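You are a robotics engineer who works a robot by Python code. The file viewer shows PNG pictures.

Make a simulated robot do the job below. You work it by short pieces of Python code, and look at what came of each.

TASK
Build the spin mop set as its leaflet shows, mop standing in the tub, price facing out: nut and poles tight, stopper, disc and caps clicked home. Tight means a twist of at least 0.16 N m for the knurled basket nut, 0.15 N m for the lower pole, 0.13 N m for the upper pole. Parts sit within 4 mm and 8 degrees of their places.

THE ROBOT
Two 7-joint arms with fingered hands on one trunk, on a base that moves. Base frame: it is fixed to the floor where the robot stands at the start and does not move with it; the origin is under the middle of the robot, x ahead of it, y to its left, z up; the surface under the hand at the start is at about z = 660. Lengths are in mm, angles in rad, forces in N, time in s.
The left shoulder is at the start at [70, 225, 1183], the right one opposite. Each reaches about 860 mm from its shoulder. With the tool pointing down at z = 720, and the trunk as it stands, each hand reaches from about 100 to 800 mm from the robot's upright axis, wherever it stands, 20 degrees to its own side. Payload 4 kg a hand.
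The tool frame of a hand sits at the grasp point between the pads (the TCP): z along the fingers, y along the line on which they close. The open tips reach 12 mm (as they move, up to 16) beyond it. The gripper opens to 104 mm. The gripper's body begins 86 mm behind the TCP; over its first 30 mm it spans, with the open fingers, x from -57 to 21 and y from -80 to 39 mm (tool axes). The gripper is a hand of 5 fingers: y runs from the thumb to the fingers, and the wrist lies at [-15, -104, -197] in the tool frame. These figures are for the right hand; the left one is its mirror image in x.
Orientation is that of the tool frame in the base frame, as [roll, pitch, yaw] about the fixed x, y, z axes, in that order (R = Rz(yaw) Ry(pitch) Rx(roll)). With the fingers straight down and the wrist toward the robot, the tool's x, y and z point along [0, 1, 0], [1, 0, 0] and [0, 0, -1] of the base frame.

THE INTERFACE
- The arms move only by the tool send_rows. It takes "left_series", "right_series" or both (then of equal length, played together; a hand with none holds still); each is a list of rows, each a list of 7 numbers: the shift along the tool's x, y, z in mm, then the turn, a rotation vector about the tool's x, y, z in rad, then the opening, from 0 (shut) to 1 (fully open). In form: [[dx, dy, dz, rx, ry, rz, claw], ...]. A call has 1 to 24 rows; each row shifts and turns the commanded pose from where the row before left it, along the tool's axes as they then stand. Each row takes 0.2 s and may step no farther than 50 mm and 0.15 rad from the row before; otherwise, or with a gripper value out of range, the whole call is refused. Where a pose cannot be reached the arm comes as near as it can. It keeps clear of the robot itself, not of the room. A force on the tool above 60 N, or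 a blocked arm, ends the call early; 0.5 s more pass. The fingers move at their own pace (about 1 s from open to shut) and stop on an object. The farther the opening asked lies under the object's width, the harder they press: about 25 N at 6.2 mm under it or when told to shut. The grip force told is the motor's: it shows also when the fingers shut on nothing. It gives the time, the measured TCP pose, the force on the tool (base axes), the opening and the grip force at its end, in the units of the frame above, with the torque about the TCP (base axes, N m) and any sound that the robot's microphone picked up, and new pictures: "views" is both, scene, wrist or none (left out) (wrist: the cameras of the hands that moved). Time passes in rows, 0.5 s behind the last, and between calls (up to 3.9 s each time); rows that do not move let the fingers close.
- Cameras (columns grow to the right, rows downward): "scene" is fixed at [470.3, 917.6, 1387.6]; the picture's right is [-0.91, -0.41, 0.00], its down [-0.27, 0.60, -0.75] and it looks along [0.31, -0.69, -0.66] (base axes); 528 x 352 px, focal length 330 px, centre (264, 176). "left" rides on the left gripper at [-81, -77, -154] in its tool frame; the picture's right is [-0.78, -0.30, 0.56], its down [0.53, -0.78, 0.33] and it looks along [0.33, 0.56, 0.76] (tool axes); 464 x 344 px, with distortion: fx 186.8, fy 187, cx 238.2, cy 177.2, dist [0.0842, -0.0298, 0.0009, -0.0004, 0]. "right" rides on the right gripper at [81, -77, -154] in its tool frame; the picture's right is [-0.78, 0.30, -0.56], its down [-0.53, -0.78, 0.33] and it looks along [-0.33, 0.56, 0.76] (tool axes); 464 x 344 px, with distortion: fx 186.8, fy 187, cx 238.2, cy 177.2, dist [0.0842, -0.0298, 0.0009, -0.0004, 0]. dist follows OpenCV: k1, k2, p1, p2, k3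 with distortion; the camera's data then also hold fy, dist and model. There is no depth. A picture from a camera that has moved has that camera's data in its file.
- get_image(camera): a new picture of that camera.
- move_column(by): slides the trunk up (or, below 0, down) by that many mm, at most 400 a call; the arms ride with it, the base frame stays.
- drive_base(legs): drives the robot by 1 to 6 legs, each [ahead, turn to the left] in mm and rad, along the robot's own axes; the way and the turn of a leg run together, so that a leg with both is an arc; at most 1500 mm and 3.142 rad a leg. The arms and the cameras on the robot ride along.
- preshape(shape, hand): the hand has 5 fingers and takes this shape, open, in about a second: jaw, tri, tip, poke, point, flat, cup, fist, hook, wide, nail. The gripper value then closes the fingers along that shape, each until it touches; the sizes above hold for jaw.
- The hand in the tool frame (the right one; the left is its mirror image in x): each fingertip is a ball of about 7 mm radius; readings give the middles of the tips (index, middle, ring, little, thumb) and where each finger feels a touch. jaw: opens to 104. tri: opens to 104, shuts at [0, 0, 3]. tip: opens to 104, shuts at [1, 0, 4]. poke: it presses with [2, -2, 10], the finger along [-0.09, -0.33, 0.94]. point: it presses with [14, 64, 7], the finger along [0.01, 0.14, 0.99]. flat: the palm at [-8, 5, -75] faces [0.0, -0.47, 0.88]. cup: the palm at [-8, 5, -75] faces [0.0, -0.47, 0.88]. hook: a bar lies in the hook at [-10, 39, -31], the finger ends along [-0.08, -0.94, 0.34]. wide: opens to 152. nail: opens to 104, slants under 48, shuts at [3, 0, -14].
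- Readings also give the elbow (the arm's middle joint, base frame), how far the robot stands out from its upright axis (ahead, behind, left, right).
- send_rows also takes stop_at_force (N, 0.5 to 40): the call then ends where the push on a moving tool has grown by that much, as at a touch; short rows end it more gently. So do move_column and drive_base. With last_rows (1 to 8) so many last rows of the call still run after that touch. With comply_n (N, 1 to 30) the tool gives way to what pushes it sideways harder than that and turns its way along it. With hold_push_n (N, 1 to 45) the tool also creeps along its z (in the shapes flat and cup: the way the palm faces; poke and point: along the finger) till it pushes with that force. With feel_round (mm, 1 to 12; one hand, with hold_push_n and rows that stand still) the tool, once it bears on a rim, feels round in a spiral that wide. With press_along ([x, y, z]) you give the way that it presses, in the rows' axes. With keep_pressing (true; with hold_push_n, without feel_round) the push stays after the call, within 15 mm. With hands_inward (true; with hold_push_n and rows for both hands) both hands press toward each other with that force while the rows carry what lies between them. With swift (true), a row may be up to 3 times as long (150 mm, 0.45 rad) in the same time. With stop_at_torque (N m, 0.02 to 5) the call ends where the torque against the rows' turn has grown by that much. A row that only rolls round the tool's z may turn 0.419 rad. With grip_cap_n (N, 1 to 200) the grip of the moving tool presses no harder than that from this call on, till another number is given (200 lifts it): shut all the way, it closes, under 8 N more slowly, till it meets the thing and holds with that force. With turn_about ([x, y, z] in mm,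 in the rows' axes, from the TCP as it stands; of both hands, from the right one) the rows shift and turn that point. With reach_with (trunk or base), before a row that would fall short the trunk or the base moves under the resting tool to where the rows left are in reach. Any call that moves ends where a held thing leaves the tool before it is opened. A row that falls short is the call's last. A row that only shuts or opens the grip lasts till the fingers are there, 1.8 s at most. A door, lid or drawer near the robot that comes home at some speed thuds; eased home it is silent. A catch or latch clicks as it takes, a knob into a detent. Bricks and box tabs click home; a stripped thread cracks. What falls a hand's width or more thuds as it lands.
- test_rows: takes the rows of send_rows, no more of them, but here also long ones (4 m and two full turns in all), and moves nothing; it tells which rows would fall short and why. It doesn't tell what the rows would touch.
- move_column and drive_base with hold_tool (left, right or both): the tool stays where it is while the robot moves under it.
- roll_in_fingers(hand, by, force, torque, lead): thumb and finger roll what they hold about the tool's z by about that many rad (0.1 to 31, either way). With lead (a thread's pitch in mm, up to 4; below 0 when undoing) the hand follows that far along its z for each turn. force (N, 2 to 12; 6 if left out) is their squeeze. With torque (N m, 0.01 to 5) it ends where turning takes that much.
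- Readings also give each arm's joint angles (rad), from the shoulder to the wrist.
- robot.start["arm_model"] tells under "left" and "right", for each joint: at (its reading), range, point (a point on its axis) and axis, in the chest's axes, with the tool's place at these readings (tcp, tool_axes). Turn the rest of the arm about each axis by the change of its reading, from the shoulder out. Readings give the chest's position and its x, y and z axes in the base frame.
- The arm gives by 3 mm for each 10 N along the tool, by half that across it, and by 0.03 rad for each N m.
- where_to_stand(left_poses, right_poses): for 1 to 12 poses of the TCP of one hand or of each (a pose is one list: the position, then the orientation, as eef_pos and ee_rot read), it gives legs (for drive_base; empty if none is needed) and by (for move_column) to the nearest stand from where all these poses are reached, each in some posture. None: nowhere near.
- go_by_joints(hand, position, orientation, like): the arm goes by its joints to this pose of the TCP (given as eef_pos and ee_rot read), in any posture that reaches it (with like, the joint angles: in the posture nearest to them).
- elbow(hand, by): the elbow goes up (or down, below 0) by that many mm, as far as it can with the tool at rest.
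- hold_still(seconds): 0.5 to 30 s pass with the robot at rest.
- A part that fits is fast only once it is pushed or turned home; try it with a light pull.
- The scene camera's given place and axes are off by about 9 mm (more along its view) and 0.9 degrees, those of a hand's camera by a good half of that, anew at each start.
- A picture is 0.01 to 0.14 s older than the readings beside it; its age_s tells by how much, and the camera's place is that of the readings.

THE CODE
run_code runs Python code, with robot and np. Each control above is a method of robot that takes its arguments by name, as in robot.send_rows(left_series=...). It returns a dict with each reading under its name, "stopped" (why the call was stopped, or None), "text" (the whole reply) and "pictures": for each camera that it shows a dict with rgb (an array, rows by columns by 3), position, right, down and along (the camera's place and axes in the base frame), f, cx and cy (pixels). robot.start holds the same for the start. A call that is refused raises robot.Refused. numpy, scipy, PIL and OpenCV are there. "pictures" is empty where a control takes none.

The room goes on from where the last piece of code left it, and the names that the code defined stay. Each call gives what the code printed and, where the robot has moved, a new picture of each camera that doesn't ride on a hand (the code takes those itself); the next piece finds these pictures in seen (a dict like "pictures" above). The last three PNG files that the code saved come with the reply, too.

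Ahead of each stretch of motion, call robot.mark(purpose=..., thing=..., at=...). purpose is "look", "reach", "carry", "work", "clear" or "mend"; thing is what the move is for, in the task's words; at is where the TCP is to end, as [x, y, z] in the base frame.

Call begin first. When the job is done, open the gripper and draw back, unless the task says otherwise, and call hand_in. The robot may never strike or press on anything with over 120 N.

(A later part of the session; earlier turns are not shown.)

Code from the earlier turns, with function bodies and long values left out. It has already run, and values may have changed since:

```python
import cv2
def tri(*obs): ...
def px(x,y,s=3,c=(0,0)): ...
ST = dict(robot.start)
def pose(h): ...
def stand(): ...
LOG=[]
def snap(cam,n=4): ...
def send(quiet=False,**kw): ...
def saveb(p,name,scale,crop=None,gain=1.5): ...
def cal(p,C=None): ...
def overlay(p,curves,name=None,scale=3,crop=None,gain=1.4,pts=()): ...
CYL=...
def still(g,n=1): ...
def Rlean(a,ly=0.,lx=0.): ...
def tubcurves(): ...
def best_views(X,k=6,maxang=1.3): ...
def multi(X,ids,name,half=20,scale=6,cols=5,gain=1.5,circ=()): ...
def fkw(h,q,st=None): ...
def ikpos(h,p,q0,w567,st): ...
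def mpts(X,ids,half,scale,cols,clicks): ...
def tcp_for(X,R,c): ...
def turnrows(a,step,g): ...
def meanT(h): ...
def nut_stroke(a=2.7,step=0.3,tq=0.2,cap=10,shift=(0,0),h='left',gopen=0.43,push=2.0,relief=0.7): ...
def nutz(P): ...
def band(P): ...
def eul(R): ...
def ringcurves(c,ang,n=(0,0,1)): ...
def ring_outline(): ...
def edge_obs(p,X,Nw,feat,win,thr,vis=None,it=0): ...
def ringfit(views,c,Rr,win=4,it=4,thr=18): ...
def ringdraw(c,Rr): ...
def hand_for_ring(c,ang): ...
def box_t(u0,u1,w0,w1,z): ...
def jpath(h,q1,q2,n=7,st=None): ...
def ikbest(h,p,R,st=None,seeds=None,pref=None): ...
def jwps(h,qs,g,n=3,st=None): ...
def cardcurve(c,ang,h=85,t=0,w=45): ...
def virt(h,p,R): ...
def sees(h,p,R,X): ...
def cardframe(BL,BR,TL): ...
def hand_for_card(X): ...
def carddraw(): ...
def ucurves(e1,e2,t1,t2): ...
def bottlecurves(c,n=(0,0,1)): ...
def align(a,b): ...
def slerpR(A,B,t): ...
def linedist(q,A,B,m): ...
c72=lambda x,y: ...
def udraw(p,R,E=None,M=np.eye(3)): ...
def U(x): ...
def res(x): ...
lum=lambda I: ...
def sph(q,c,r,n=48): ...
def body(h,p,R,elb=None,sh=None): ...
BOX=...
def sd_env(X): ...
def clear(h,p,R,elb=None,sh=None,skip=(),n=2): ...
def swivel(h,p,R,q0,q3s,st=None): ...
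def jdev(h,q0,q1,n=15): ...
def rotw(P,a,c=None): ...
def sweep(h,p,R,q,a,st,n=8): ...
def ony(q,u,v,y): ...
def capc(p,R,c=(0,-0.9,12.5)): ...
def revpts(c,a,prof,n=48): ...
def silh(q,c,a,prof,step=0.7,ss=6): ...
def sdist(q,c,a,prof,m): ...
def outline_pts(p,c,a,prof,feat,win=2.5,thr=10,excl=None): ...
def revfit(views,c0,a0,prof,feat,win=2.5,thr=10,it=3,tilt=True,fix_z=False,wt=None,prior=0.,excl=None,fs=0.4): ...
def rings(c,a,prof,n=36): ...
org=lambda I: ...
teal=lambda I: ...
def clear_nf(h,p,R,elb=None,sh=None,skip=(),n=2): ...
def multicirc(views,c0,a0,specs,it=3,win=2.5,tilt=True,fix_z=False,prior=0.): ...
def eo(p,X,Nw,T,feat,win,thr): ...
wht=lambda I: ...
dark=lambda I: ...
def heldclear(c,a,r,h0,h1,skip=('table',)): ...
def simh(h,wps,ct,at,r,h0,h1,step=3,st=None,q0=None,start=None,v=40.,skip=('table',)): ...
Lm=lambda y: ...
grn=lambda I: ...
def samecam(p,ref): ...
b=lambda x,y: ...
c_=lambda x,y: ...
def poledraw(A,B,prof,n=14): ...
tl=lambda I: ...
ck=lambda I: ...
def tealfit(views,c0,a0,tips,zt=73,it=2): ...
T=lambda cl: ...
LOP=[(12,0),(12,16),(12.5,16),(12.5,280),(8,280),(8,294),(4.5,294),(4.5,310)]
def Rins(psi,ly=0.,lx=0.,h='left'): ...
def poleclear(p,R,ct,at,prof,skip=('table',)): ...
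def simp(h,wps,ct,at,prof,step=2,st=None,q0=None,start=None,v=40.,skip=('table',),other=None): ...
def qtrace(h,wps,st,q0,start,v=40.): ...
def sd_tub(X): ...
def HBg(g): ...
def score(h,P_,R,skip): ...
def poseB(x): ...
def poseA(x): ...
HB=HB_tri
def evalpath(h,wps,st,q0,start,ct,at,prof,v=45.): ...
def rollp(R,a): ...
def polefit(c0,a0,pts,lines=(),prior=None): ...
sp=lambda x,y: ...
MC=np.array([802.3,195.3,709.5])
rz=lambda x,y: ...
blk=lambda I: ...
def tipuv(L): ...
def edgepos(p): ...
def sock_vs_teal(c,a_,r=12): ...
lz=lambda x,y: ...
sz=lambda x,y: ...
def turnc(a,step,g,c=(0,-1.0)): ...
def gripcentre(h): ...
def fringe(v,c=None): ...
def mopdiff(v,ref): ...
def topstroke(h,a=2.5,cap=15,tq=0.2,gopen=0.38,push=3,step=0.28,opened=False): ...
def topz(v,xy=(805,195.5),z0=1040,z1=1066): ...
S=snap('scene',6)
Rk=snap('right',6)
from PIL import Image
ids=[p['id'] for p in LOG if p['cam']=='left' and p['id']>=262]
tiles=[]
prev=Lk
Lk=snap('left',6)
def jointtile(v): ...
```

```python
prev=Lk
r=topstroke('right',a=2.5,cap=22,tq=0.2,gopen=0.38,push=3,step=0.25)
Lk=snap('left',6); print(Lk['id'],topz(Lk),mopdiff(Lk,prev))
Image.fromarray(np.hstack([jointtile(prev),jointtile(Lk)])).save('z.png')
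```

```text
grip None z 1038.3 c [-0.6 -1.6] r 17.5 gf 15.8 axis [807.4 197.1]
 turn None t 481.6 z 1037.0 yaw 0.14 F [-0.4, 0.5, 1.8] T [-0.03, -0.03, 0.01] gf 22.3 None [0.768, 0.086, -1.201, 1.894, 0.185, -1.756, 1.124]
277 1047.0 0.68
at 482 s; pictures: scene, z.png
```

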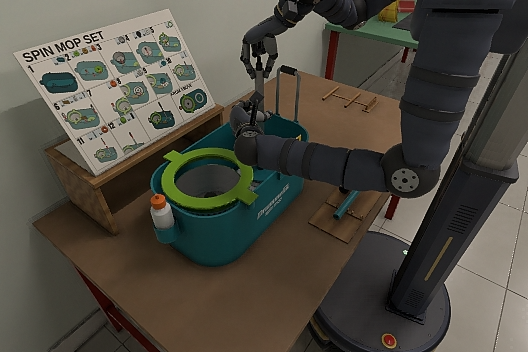

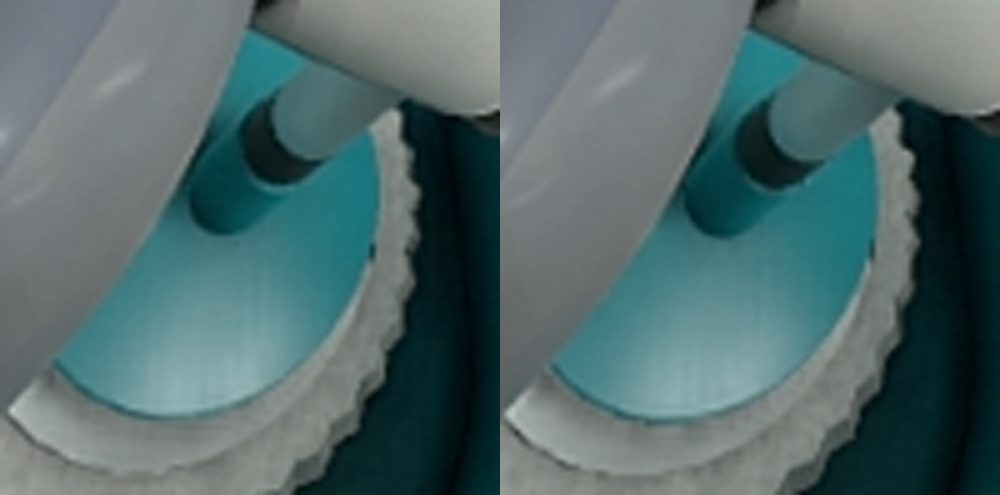

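```python
prev=Lk
r=topstroke('right',a=2.5,cap=22,tq=0.2,gopen=0.38,push=3,step=0.2)
Lk=snap('left',6); print(Lk['id'],topz(Lk),mopdiff(Lk,prev))
Image.fromarray(np.hstack([jointtile(prev),jointtile(Lk)])).save('z.png')
```

```text
grip None z 1036.9 c [ 3.  -0.6] r 17.4 gf 15.6 axis [806.9 196. ]
 turn None t 488.8 z 1036.6 yaw 0.14 F [-0.3, -0.7, 2.0] T [-0.05, -0.04, 0.01] gf 17.7 None [0.757, 0.098, -1.192, 1.904, 0.182, -1.761, 1.112]
278 1046.1 0.91
at 489 s; pictures: scene, z.png
```

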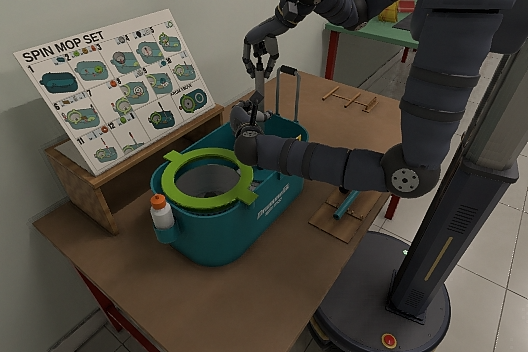

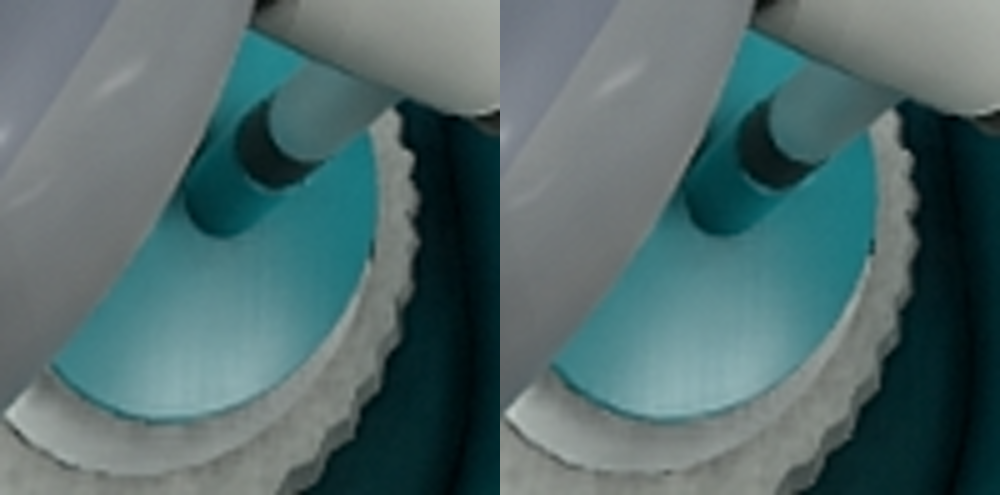

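```python
zs=[topz(Lk)]
for k in range(2):
    prev=Lk
    r=topstroke('right',a=2.5,cap=22,tq=0.2,gopen=0.38,push=3,step=0.25)
    Lk=snap('left',6); zs.append(topz(Lk)); md=mopdiff(Lk,prev); print(Lk['id'],zs[-1],md)
    if r['stopped'] or zs[-2]-zs[-1]<0.25 or md<0.5: break
Image.fromarray(np.hstack([jointtile(prev),jointtile(Lk)])).save('z.png')
```

```text
grip None z 1035.2 c [-1.3 -0.5] r 17.2 gf 16.5 axis [806.3 196.2]
 turn None t 495.2 z 1035.3 yaw 0.14 F [-0.8, 0.6, 3.1] T [-0.02, 0.0, 0.09] gf 21.6 None [0.754, 0.087, -1.196, 1.894, 0.175, -1.747, 1.117]
279 1046.3 0.55
at 495 s; pictures: scene, z.png
```

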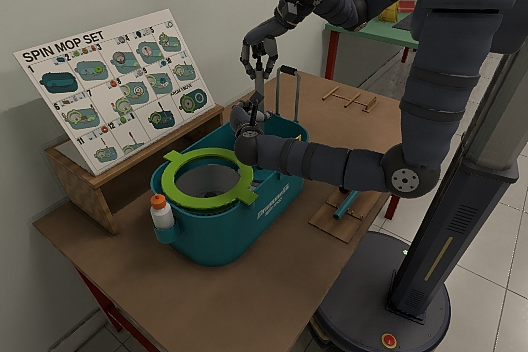

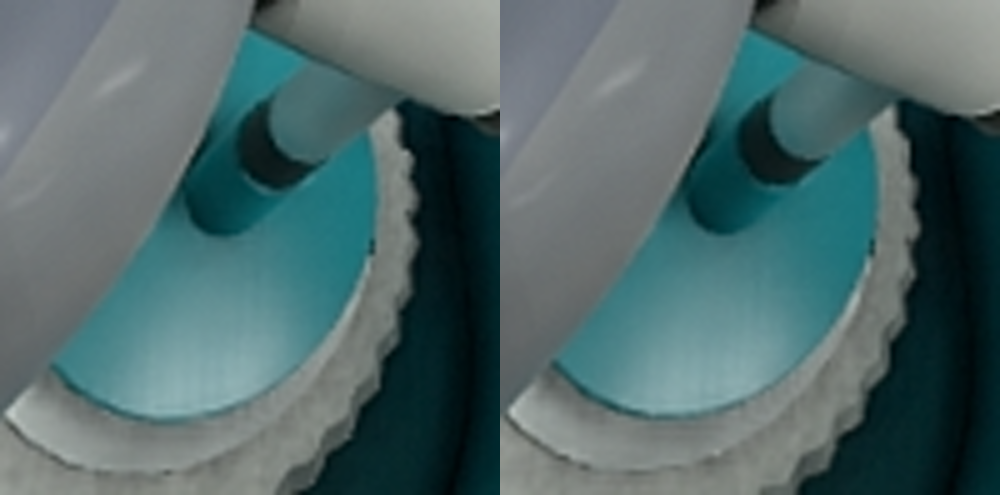

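```python
prev=Lk; Rprev=snap('right',4)
c,_=gripcentre('right')
r=send(right=turnc(0.28,0.035,0.0,c)+still(0.0,2),hold_push_n=3,stop_at_torque=0.12,quiet=True)
print(r['text'][:1500])
Lk=snap('left',6); print(Lk['id'],topz(Lk),mopdiff(Lk,prev))
Image.fromarray(np.hstack([jointtile(prev),jointtile(Lk)])).save('z.png')
```

```text
time_s: 497.7
left_eef_pos: [803.4, 198.8, 936.5]
left_ee_rot: [3.129, 1.322, 1.412]
left_contact_force: [0.2, -0.1, -1.0]
left_mean force: [0.13, -0.08, -0.24]
left_wrist_torque: [0.0, 0.01, -0.01]
left_finger_gap: 37.5
left_grasp_force: 0.1
left_shape: tri
left_fingertips: [[-8.9, 25.7, 4.4], [8.2, 25.9, 3.9], [24.3, -7.2, -54.8], [36.4, -9.3, -61.8], [0.1, -27.5, 2.6]]
left_joint angles: [-0.098, 0.232, -0.051, 1.546, 1.651, -0.981, -0.183]
left_elbow: [423.9, 422.9, 1029.9]
right_eef_pos: [808.0, 198.0, 1035.7]
right_ee_rot: [3.138, -0.006, 1.435]
right_contact_force: [-0.6, 0.3, 3.1]
right_mean force: [-0.83, -0.21, 3.32]
right_wrist_torque: [-0.02, 0.05, 0.05]
right_finger_gap: 15.0
right_grasp_force: 21.6
right_shape: tri
right_fingertips: [[8.1, 13.8, 4.4], [-10.2, 13.9, 2.7], [-25.2, -3.9, -65.9], [-36.7, -6.2, -69.3], [-1.0, -15.7, 2.0]]
right_touch: [[5.7, 9.9, 3.8], [-6.5, 11.3, 2.9], -, -, [0.0, -11.7, 3.1]]
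right_joint angles: [0.726, -0.014, -1.185, 1.819, 0.047, -1.922, 1.295]
right_elbow: [649.9, -83.9, 1112.5]
right joints allow a turn about the tool's z of: [0.175, -4.363]
trunk travel left (down, up): [-847.0, 93.0]
robot x, y, heading: [364.2, 126.3, -0.016]
stands out: [508.0, 270.0, 357.0, 308.0]
chest position: [359.2, 122.4, 1351.3]
chest axes: [[0.9998, -0.0186, 0.0002], [0.0186, 0.9998, 0.0], [-0.0002, 0.0, 1.0]]
281 1046.3 0.7
at 498 s; pictures: scene, z.png
```

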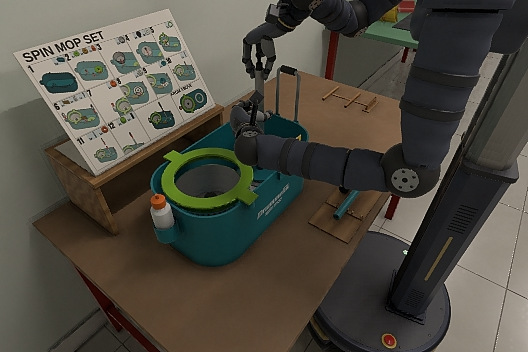

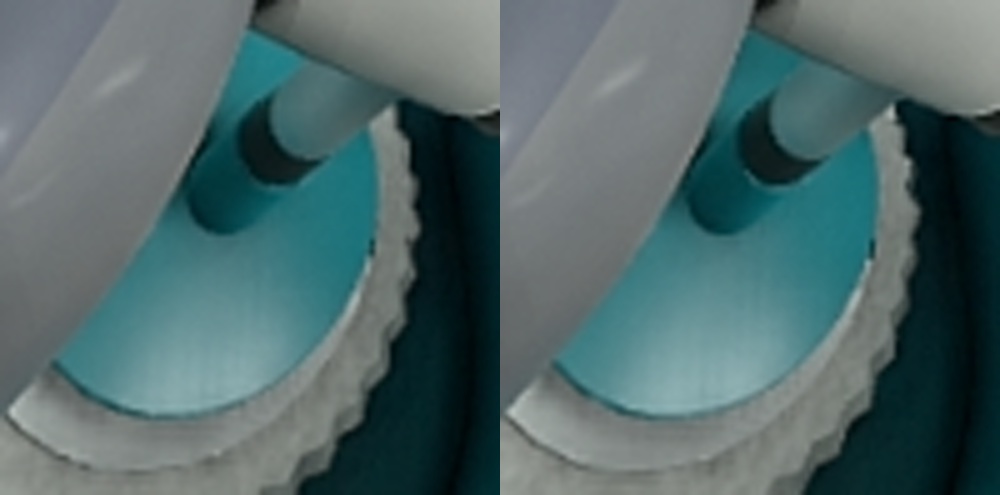

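```python
prev=Lk
h='right'
c,_=gripcentre(h); d=np.clip((c-[0,-1])*0.8,-5,5)
pre=[[0,0,-1.2,0,0,0,0.26],[float(d[0]),float(d[1]),0,0,0,0,0.38]]
ra=send(right=pre+turnc(-1.5,0.38,0.38)+[[0,0,0,0,0,0,0.0]],grip_cap_n=26,quiet=True)
c,rr=gripcentre(h); p,R=pose(h); print(ra['stopped'],p,c,rr,ST['right_grasp_force'],ST['right_wrist_torque'])
ST.pop('heard',None)
r=send(right=still(0.0,3)+turnc(0.6,0.06,0.0,c)+still(0.0,2),hold_push_n=13,stop_at_torque=0.2,quiet=True)
p,R=pose(h)
print(r['stopped'],'z %.1f'%p[2],'yaw %.2f'%np.arctan2(R[1,1],R[0,1]),'F',ST[h+'_contact_force'],'T',ST[h+'_wrist_torque'],'gf',ST[h+'_grasp_force'],r.get('heard'),ST['right_fingertips'])
Lk=snap('left',6); print(Lk['id'],topz(Lk),mopdiff(Lk,prev))
Image.fromarray(np.hstack([jointtile(prev),jointtile(Lk)])).save('z.png')
```

```text
None [ 807.7  198.1 1035.9] [ 2.42 -1.09] 16.551213308781364 17.3 [0.06, 0.01, 0.01]
stopped in row 14 (right hand): the held thing left the tool; the commanded pose is now the measured one z 1023.8 yaw 0.81 F [0.5, 0.1, 1.0] T [0.0, 0.03, 0.05] gf 11.0 pop [[9.3, 5.5, 4.0], [-9.0, 0.9, 3.3], [-24.3, -7.3, -56.0], [-37.0, -9.7, -62.5], [0.6, -7.1, 3.2]]
282 1046.4 0.16
at 506 s; pictures: scene, z.png
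```

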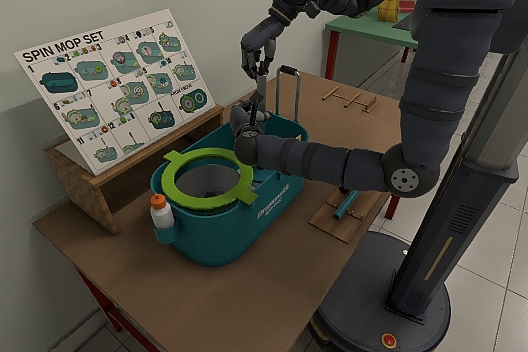

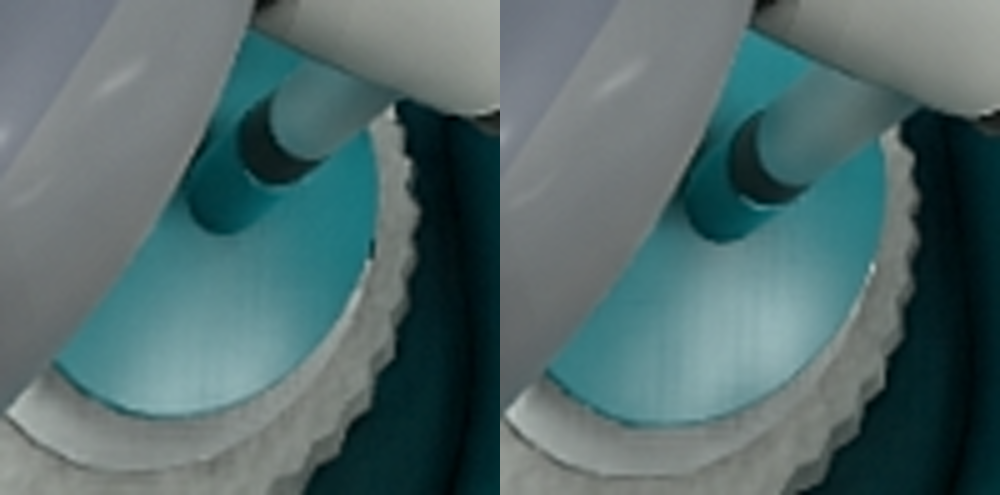

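```python
print(r['text'])
S=snap('scene',6); Lk=snap('left',6); Rk=snap('right',6)
saveb(S,'s.png',5,crop=(200,0,330,170),gain=1.3); saveb(Lk,'l.png',2); saveb(Rk,'r.png',2)
print(S['id'],Lk['id'],Rk['id'])
```

```text
time_s: 505.4
left_eef_pos: [803.7, 199.3, 935.8]
left_ee_rot: [3.129, 1.322, 1.412]
left_contact_force: [0.3, -0.2, -0.2]
left_wrist_torque: [0.01, 0.03, 0.01]
left_finger_gap: 38.1
left_grasp_force: 0.1
left_shape: tri
left_fingertips: [[-8.9, 25.7, 4.4], [8.2, 25.9, 3.9], [24.3, -7.2, -54.8], [36.4, -9.3, -61.8], [0.1, -27.5, 2.6]]
left_joint angles: [-0.098, 0.234, -0.051, 1.548, 1.651, -0.981, -0.183]
left_elbow: [423.9, 422.9, 1029.9]
right_eef_pos: [807.8, 198.0, 1023.8]
right_ee_rot: [-3.14, -0.001, 2.377]
right_contact_force: [0.5, 0.1, 1.0]
right_wrist_torque: [0.0, 0.03, 0.05]
right_finger_gap: 0.2
right_grasp_force: 11.0
right_shape: tri
right_fingertips: [[9.3, 5.5, 4.0], [-9.0, 0.9, 3.3], [-24.3, -7.3, -56.0], [-37.0, -9.7, -62.5], [0.6, -7.1, 3.2]]
right_joint angles: [0.819, 0.264, -1.183, 1.892, 0.572, -1.332, 0.532]
right_elbow: [667.8, -176.0, 1134.9]
right joints allow a turn about the tool's z of: [1.047, -3.491]
trunk travel left (down, up): [-847.0, 93.0]
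robot x, y, heading: [364.2, 126.3, -0.016]
stands out: [509.0, 270.0, 357.0, 359.0]
chest position: [360.7, 121.6, 1352.0]
chest axes: [[0.9998, -0.0185, -0.0005], [0.0185, 0.9998, 0.0001], [0.0005, -0.0001, 1.0]]
heard: pop
stopped in row 14 (right hand): the held thing left the tool; the commanded pose is now the measured one
283 284 285
at 506 s; pictures: s.png, l.png, r.png
```

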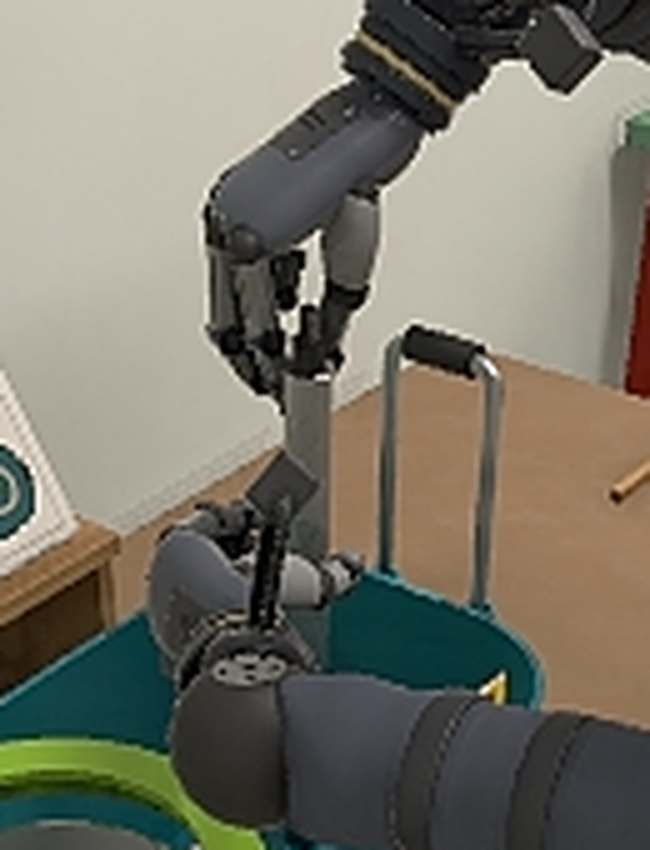

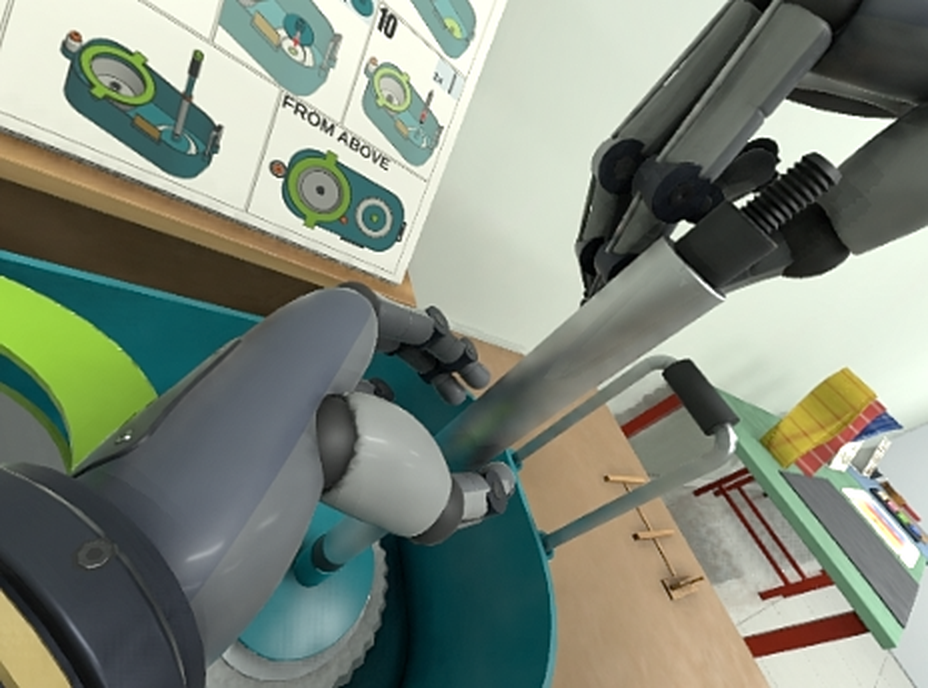

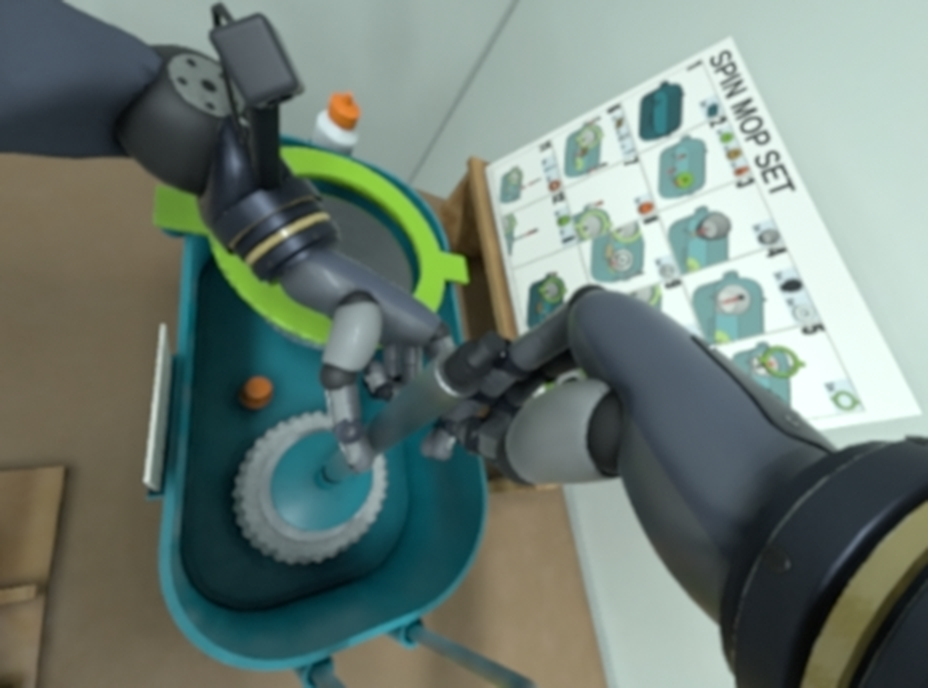

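```python
print(LOP,MC)
Rk=snap('right',10); Lk=snap('left',10)
saveb(Rk,'r.png',8,crop=(105,190,215,295),gain=1.5)
def jt2(v):
    a=np.asarray(v['rgb'])[240:344,95:215]
    a=np.clip(255*(a/255.*1.6)**0.85,0,255).astype(np.uint8)
    return cv2.resize(a,None,fx=6,fy=6,interpolation=cv2.INTER_CUBIC)
Image.fromarray(np.hstack([jt2(LOG[281]),jt2(Lk)])).save('z.png')
print(Rk['id'],Lk['id'])
```

```text
[(12, 0), (12, 16), (12.5, 16), (12.5, 280), (8, 280), (8, 294), (4.5, 294), (4.5, 310)] [802.3 195.3 709.5]
286 287
at 506 s; pictures: r.png, z.png
```

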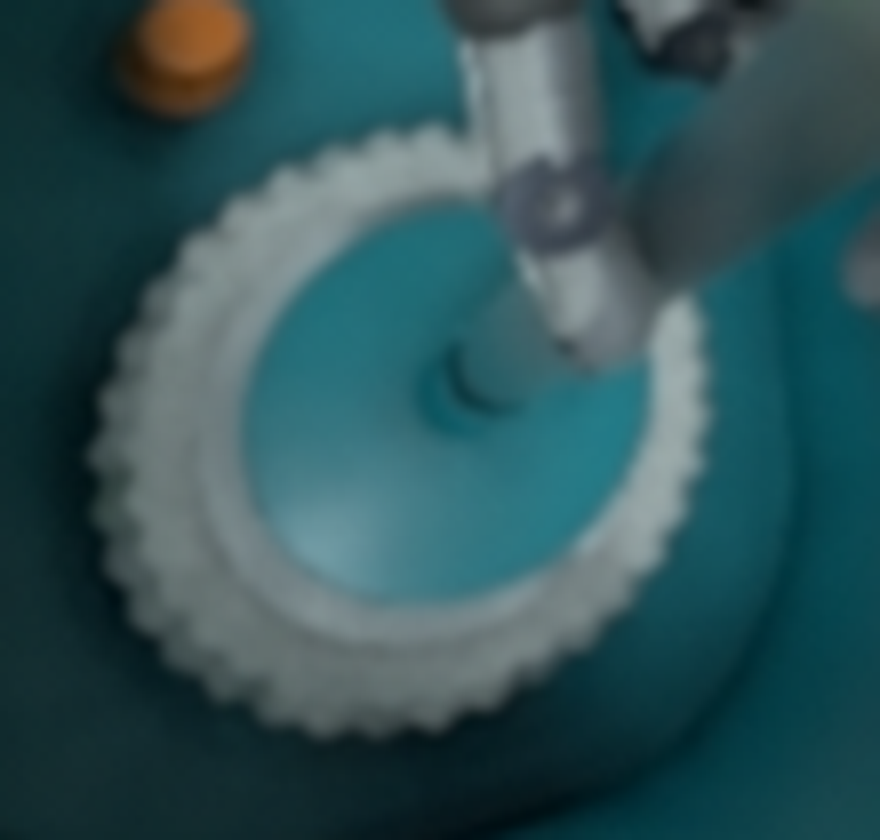

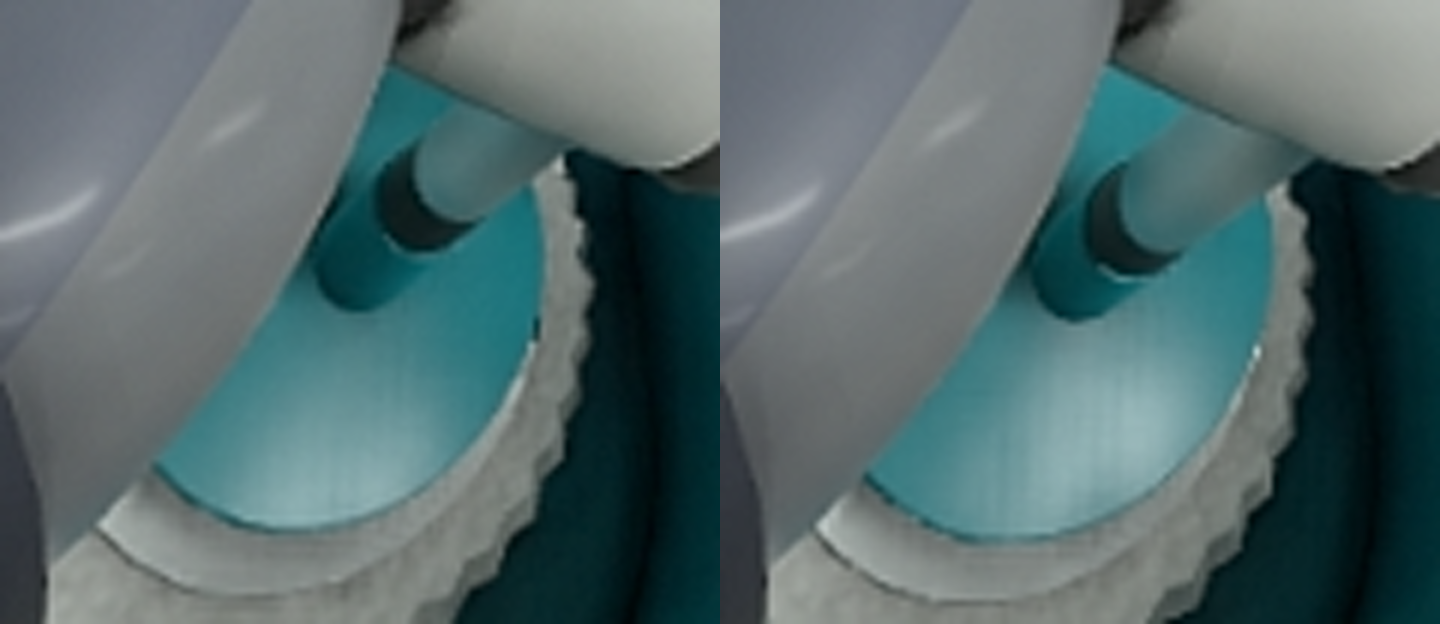

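```python
S=snap('scene',10)
saveb(Lk,'l.png',8,crop=(320,60,440,170)); saveb(Rk,'r.png',10,crop=(195,155,275,235)); saveb(S,'s.png',14,crop=(240,50,280,100),gain=1.4)
print(S['id'])
```

```text
288
at 506 s; pictures: l.png, r.png, s.png
```

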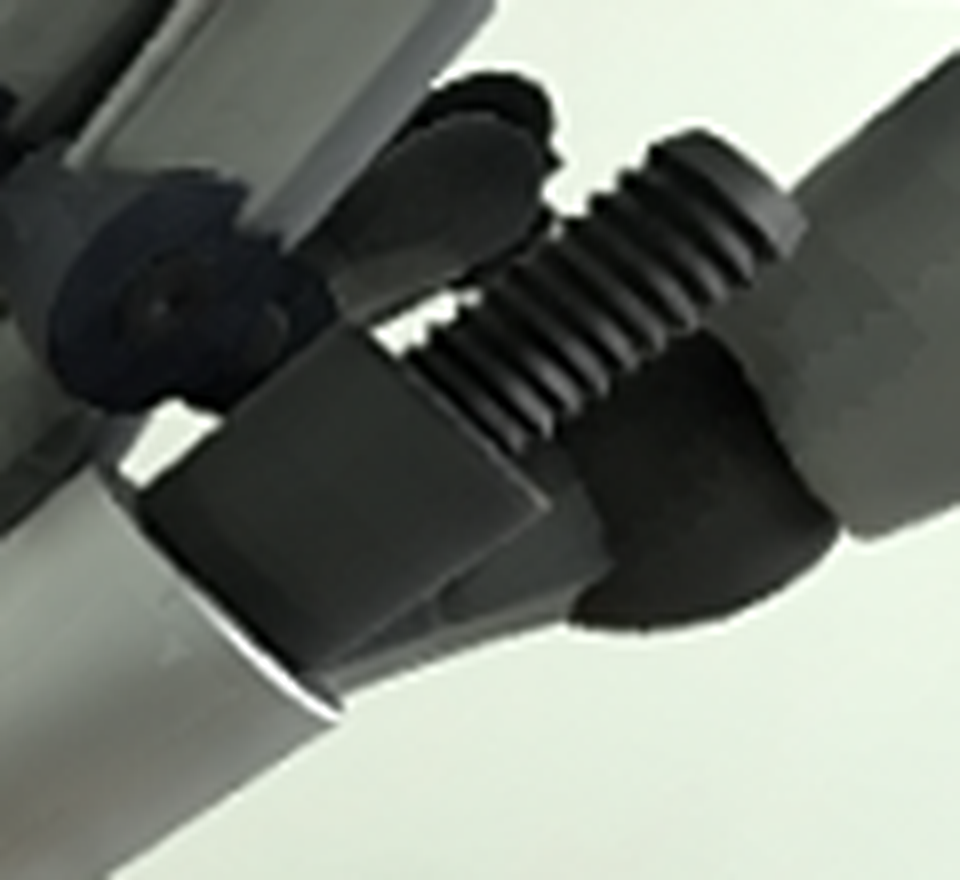

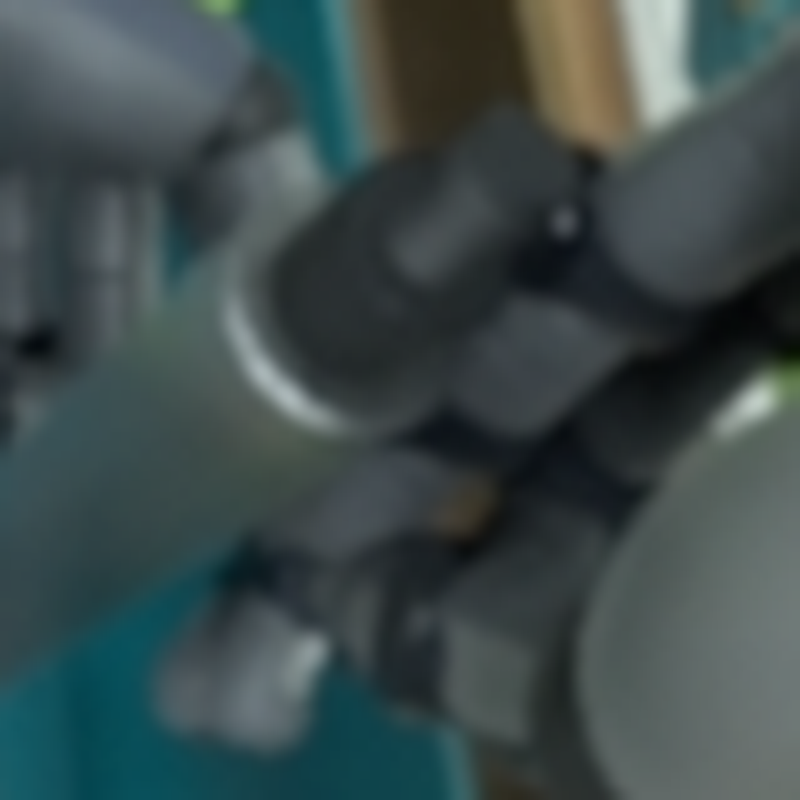

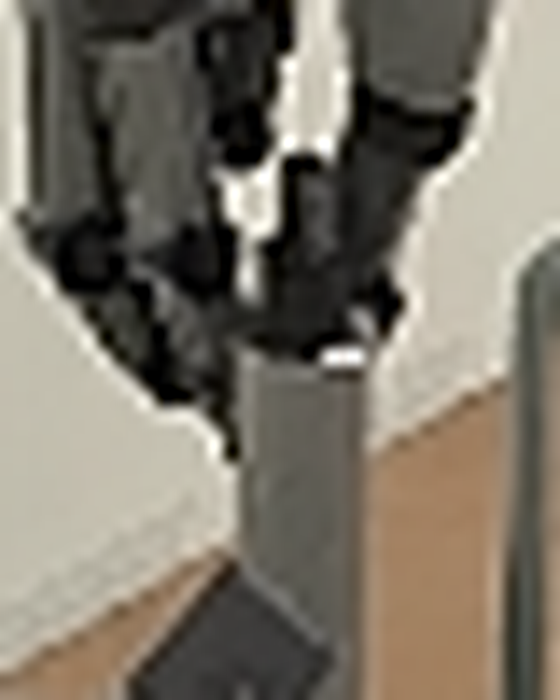

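```python
qL,qR,qS=cal(Lk),cal(Rk),cal(S)
bt=tri((qL,*px(218,590,8,(320,60))),(qR,*px(345,315,10,(195,155))),(qS,*px(302,330,14,(240,50))))
st=tri((qL,*px(748,168,8,(320,60))),(qR,*px(528,160,10,(195,155))),(qS,*px(305,165,14,(240,50))))
print(bt,st)
pts=[(qL,px(218,590,8,(320,60)),280),(qR,px(345,315,10,(195,155)),280),(qS,px(302,330,14,(240,50)),280),(qL,px(748,168,8,(320,60)),310),(qR,px(528,160,10,(195,155)),310),(qL,px(1145-720,222,6,(95,240)),0)]
c,a,res=polefit([800,197,767],[0,0,1],pts,prior=(np.array([800,197,767]),0.5)); print(c,a,res, np.degrees(np.arccos(a[2])))
PC,PA=c,a
for h in ('left','right'):
    p,R=pose(h); T=np.array(ST[h+'_fingertips']); W=p+T@R.T; d=W-c; d=d-np.outer(d@a,a); print(h,np.linalg.norm(d,axis=1).round(1)-19.5)
    s=(p-c)@a; print(' axis in tool',R.T@(c+s*a-p),R.T@a)
overlay(Lk,rings(c,a,LOP),'l.png',2); overlay(Rk,rings(c,a,LOP),'r.png',4,crop=(100,130,330,300))
```

```text
(array([ 788.35,  221.77, 1049.8 ]), array([0.89, 0.81, 1.41])) (array([ 786.93,  225.09, 1080.71]), array([0.91, 0.66, 0.94]))
[799.13 199.77 772.29] [-0.04  0.08  1.  ] [ 1.3 -1.4  0.5 -1.4  0.8 -0.4 -0.8  1.7 -0.  -0.4  0.8 -0.3  0.3 -1.2  0.1] 5.190549070043255
left [24.  21.2 28.7 38.9  0.7]
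 axis in tool [  4.37 -13.17 -11.01] [-0.95 -0.05 -0.32]
right [ 0.1 18.2 39.7 53.1 10.2]
 axis in tool [28.87  2.62  2.58] [ 0.09  0.03 -1.  ]
at 506 s; pictures: l.png, r.png
```

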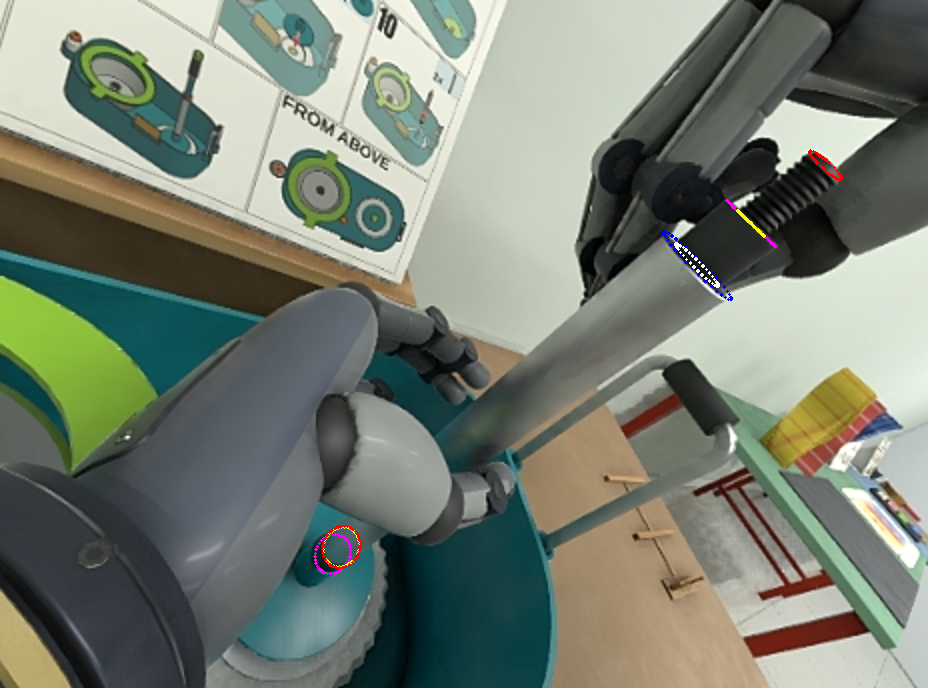

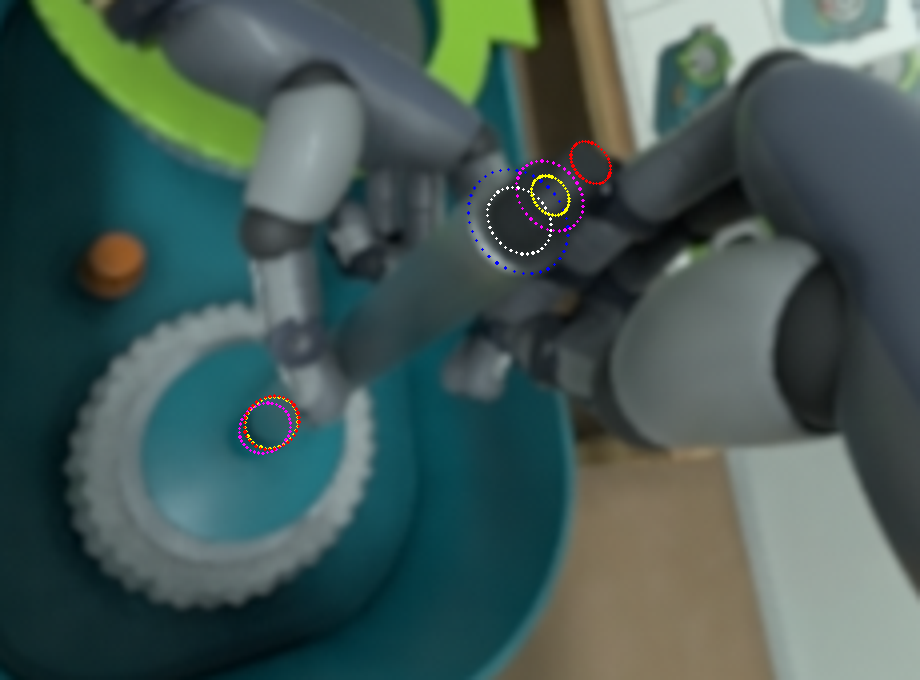

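```python
p,R=pose('right')
robot.mark(purpose='mend',thing='lower pole',at=[807,197,1034])
r=send(right=[[-3,0,0,0,0,0,0.0]]+[[-5,0,0,0,0,0,0.0]]*3+[[-3,0,0,0,0,0,0.1],[0,0,-3,0,0,0,0.3],[0,0,-3,0,0,0,0.45],[0,0,0,0,0,0,0.45]],grip_cap_n=18,quiet=True)
print(r['stopped'],r.get('heard'),pose('right')[0],ST['right_contact_force'],ST['left_contact_force'],ST['right_fingertips'])
Lk=snap('left',8); Rk=snap('right',8); print(Lk['id'],topz(Lk))
saveb(Lk,'l.png',2); saveb(Rk,'r.png',2)
Image.fromarray(np.hstack([jt2(LOG[281]),jt2(Lk)])).save('z.png')
```

```text
None None [ 821.4  183.1 1030.3] [-1.0, 0.0, 0.2] [-0.5, 0.1, 0.1] [[9.4, 30.3, 3.8], [-9.8, 30.0, 4.0], [-24.3, -7.3, -56.0], [-36.4, -7.7, -61.6], [-0.1, -29.5, 2.7]]
289 1047.4
at 508 s; pictures: scene, l.png, r.png, z.png
```

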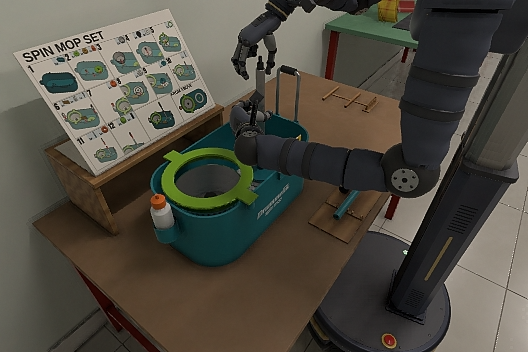

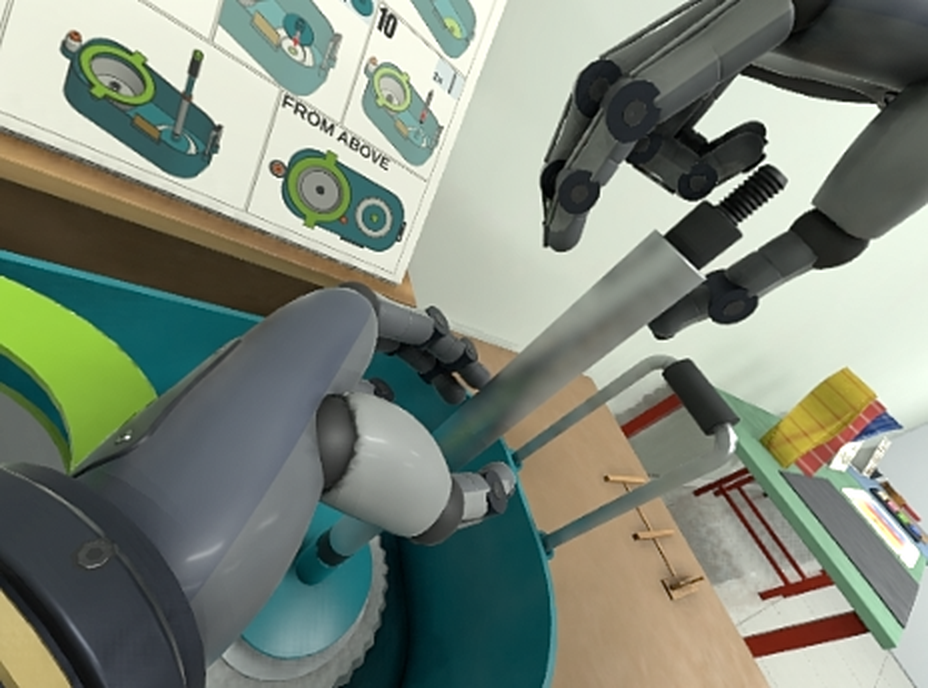

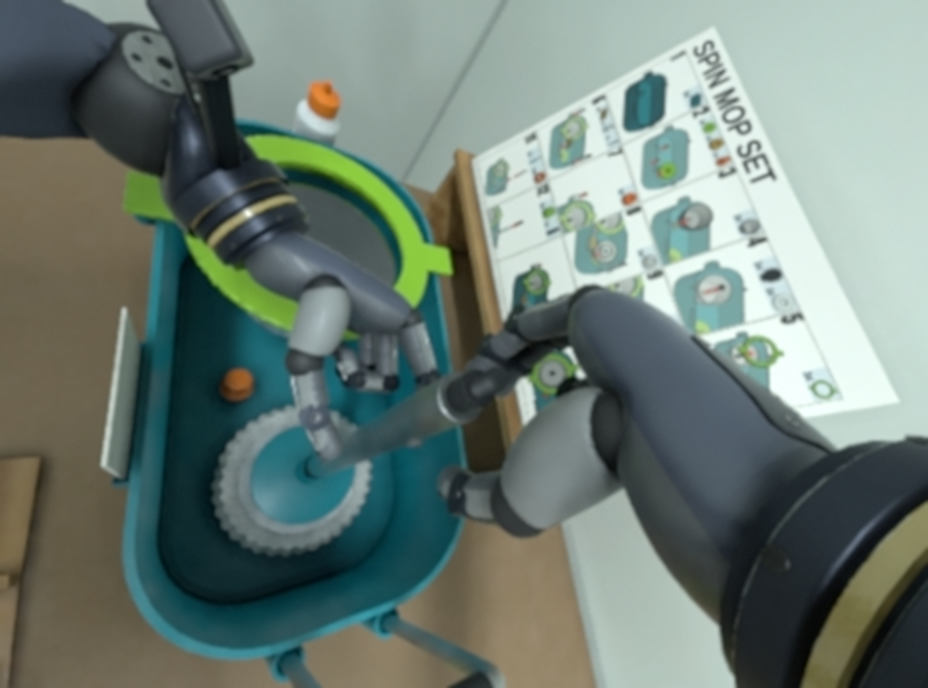

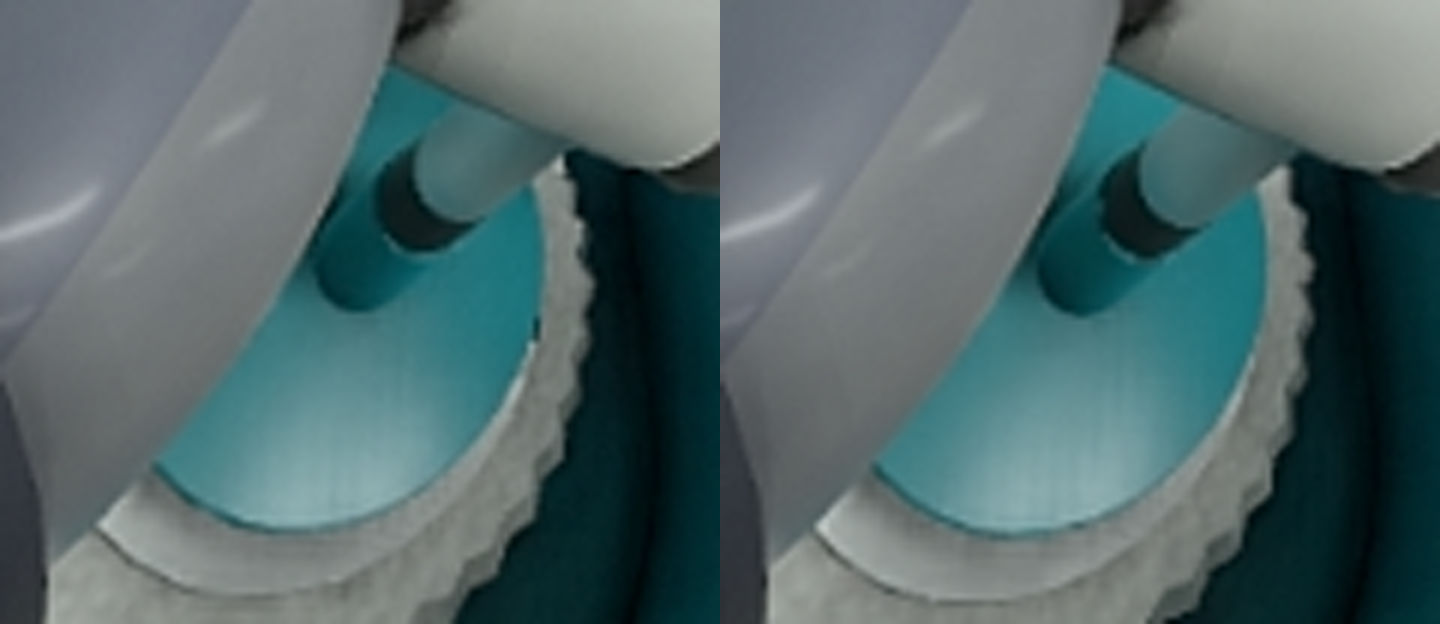

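```python
print(CYL, BOX); print(HB)
RN=Rlean(-1.56,-0.62,0); print(RN, Rins(-3.13,np.pi/2-0.62))
st0=stand(); print(st0)
```

```text
{'bottle': (array([877.5, 554. ,   0. ]), 22, 902), 'holder': (array([877.09, 553.6 , 812.69]), 27, 814), 'ring': (array([847.4, 409.8,   0. ]), 112, 857), 'cstand': (array([ 577, -462]), 52, 690), 'gcap': (array([ 392., -385.,    0.]), 18, 692), 'mop': (array([802.3, 194.6, 709. ]), 82, 705), 'tealc': (array([802.3, 194.6, 709. ]), 53, 728), 'stopper': (array([764.4 , 313.76, 677.28]), 16, 715)} {'card': ([-134, -104, 800], [-128, -12, 911]), 'U': ([-42, -246, 790], [40, -234, 996]), 'Ugrip': ([-28, -251, 985], [26, -229, 1008]), 'tabF': ([-146, 90, 835], [-100, 130, 857]), 'tabB': ([100, 90, 835], [146, 130, 857])}
[('palm', [-35, 15, -72], 23), ('palm', [2, 15, -72], 22), ('palm', [-35, -12, -98], 23), ('palm', [2, -12, -98], 22), ('palm', [-15, -38, -115], 32), ('thumb', [3, -42, -75], 20), ('thumb', [0, -52, -40], 13), ('fing', [0, 50, -35], 18), ('fing', [-35, 25, -45], 22), ('flange', [-15, -56, -133], 34), ('flange', [-15, -72, -154], 34), ('yoke', [-47, -92, -181], 15), ('yoke', [17, -92, -181], 15), ('wrist', [-15, -104, -197], 42), ('cam', [85, -83, -162], 20), ('cam', [58, -83, -165], 11), ('cam', [35, -80, -163], 12)]
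[[ 0.81  0.01 -0.58]
 [ 0.01 -1.   -0.01]
 [-0.58  0.   -0.81]] [[ 0.81  0.01 -0.58]
 [ 0.01 -1.   -0.01]
 [-0.58  0.   -0.81]]
(360.3, 121.8, np.float64(-0.01860157495023858), 1352.0)
at 508 s; pictures: none, as the robot has not moved
```

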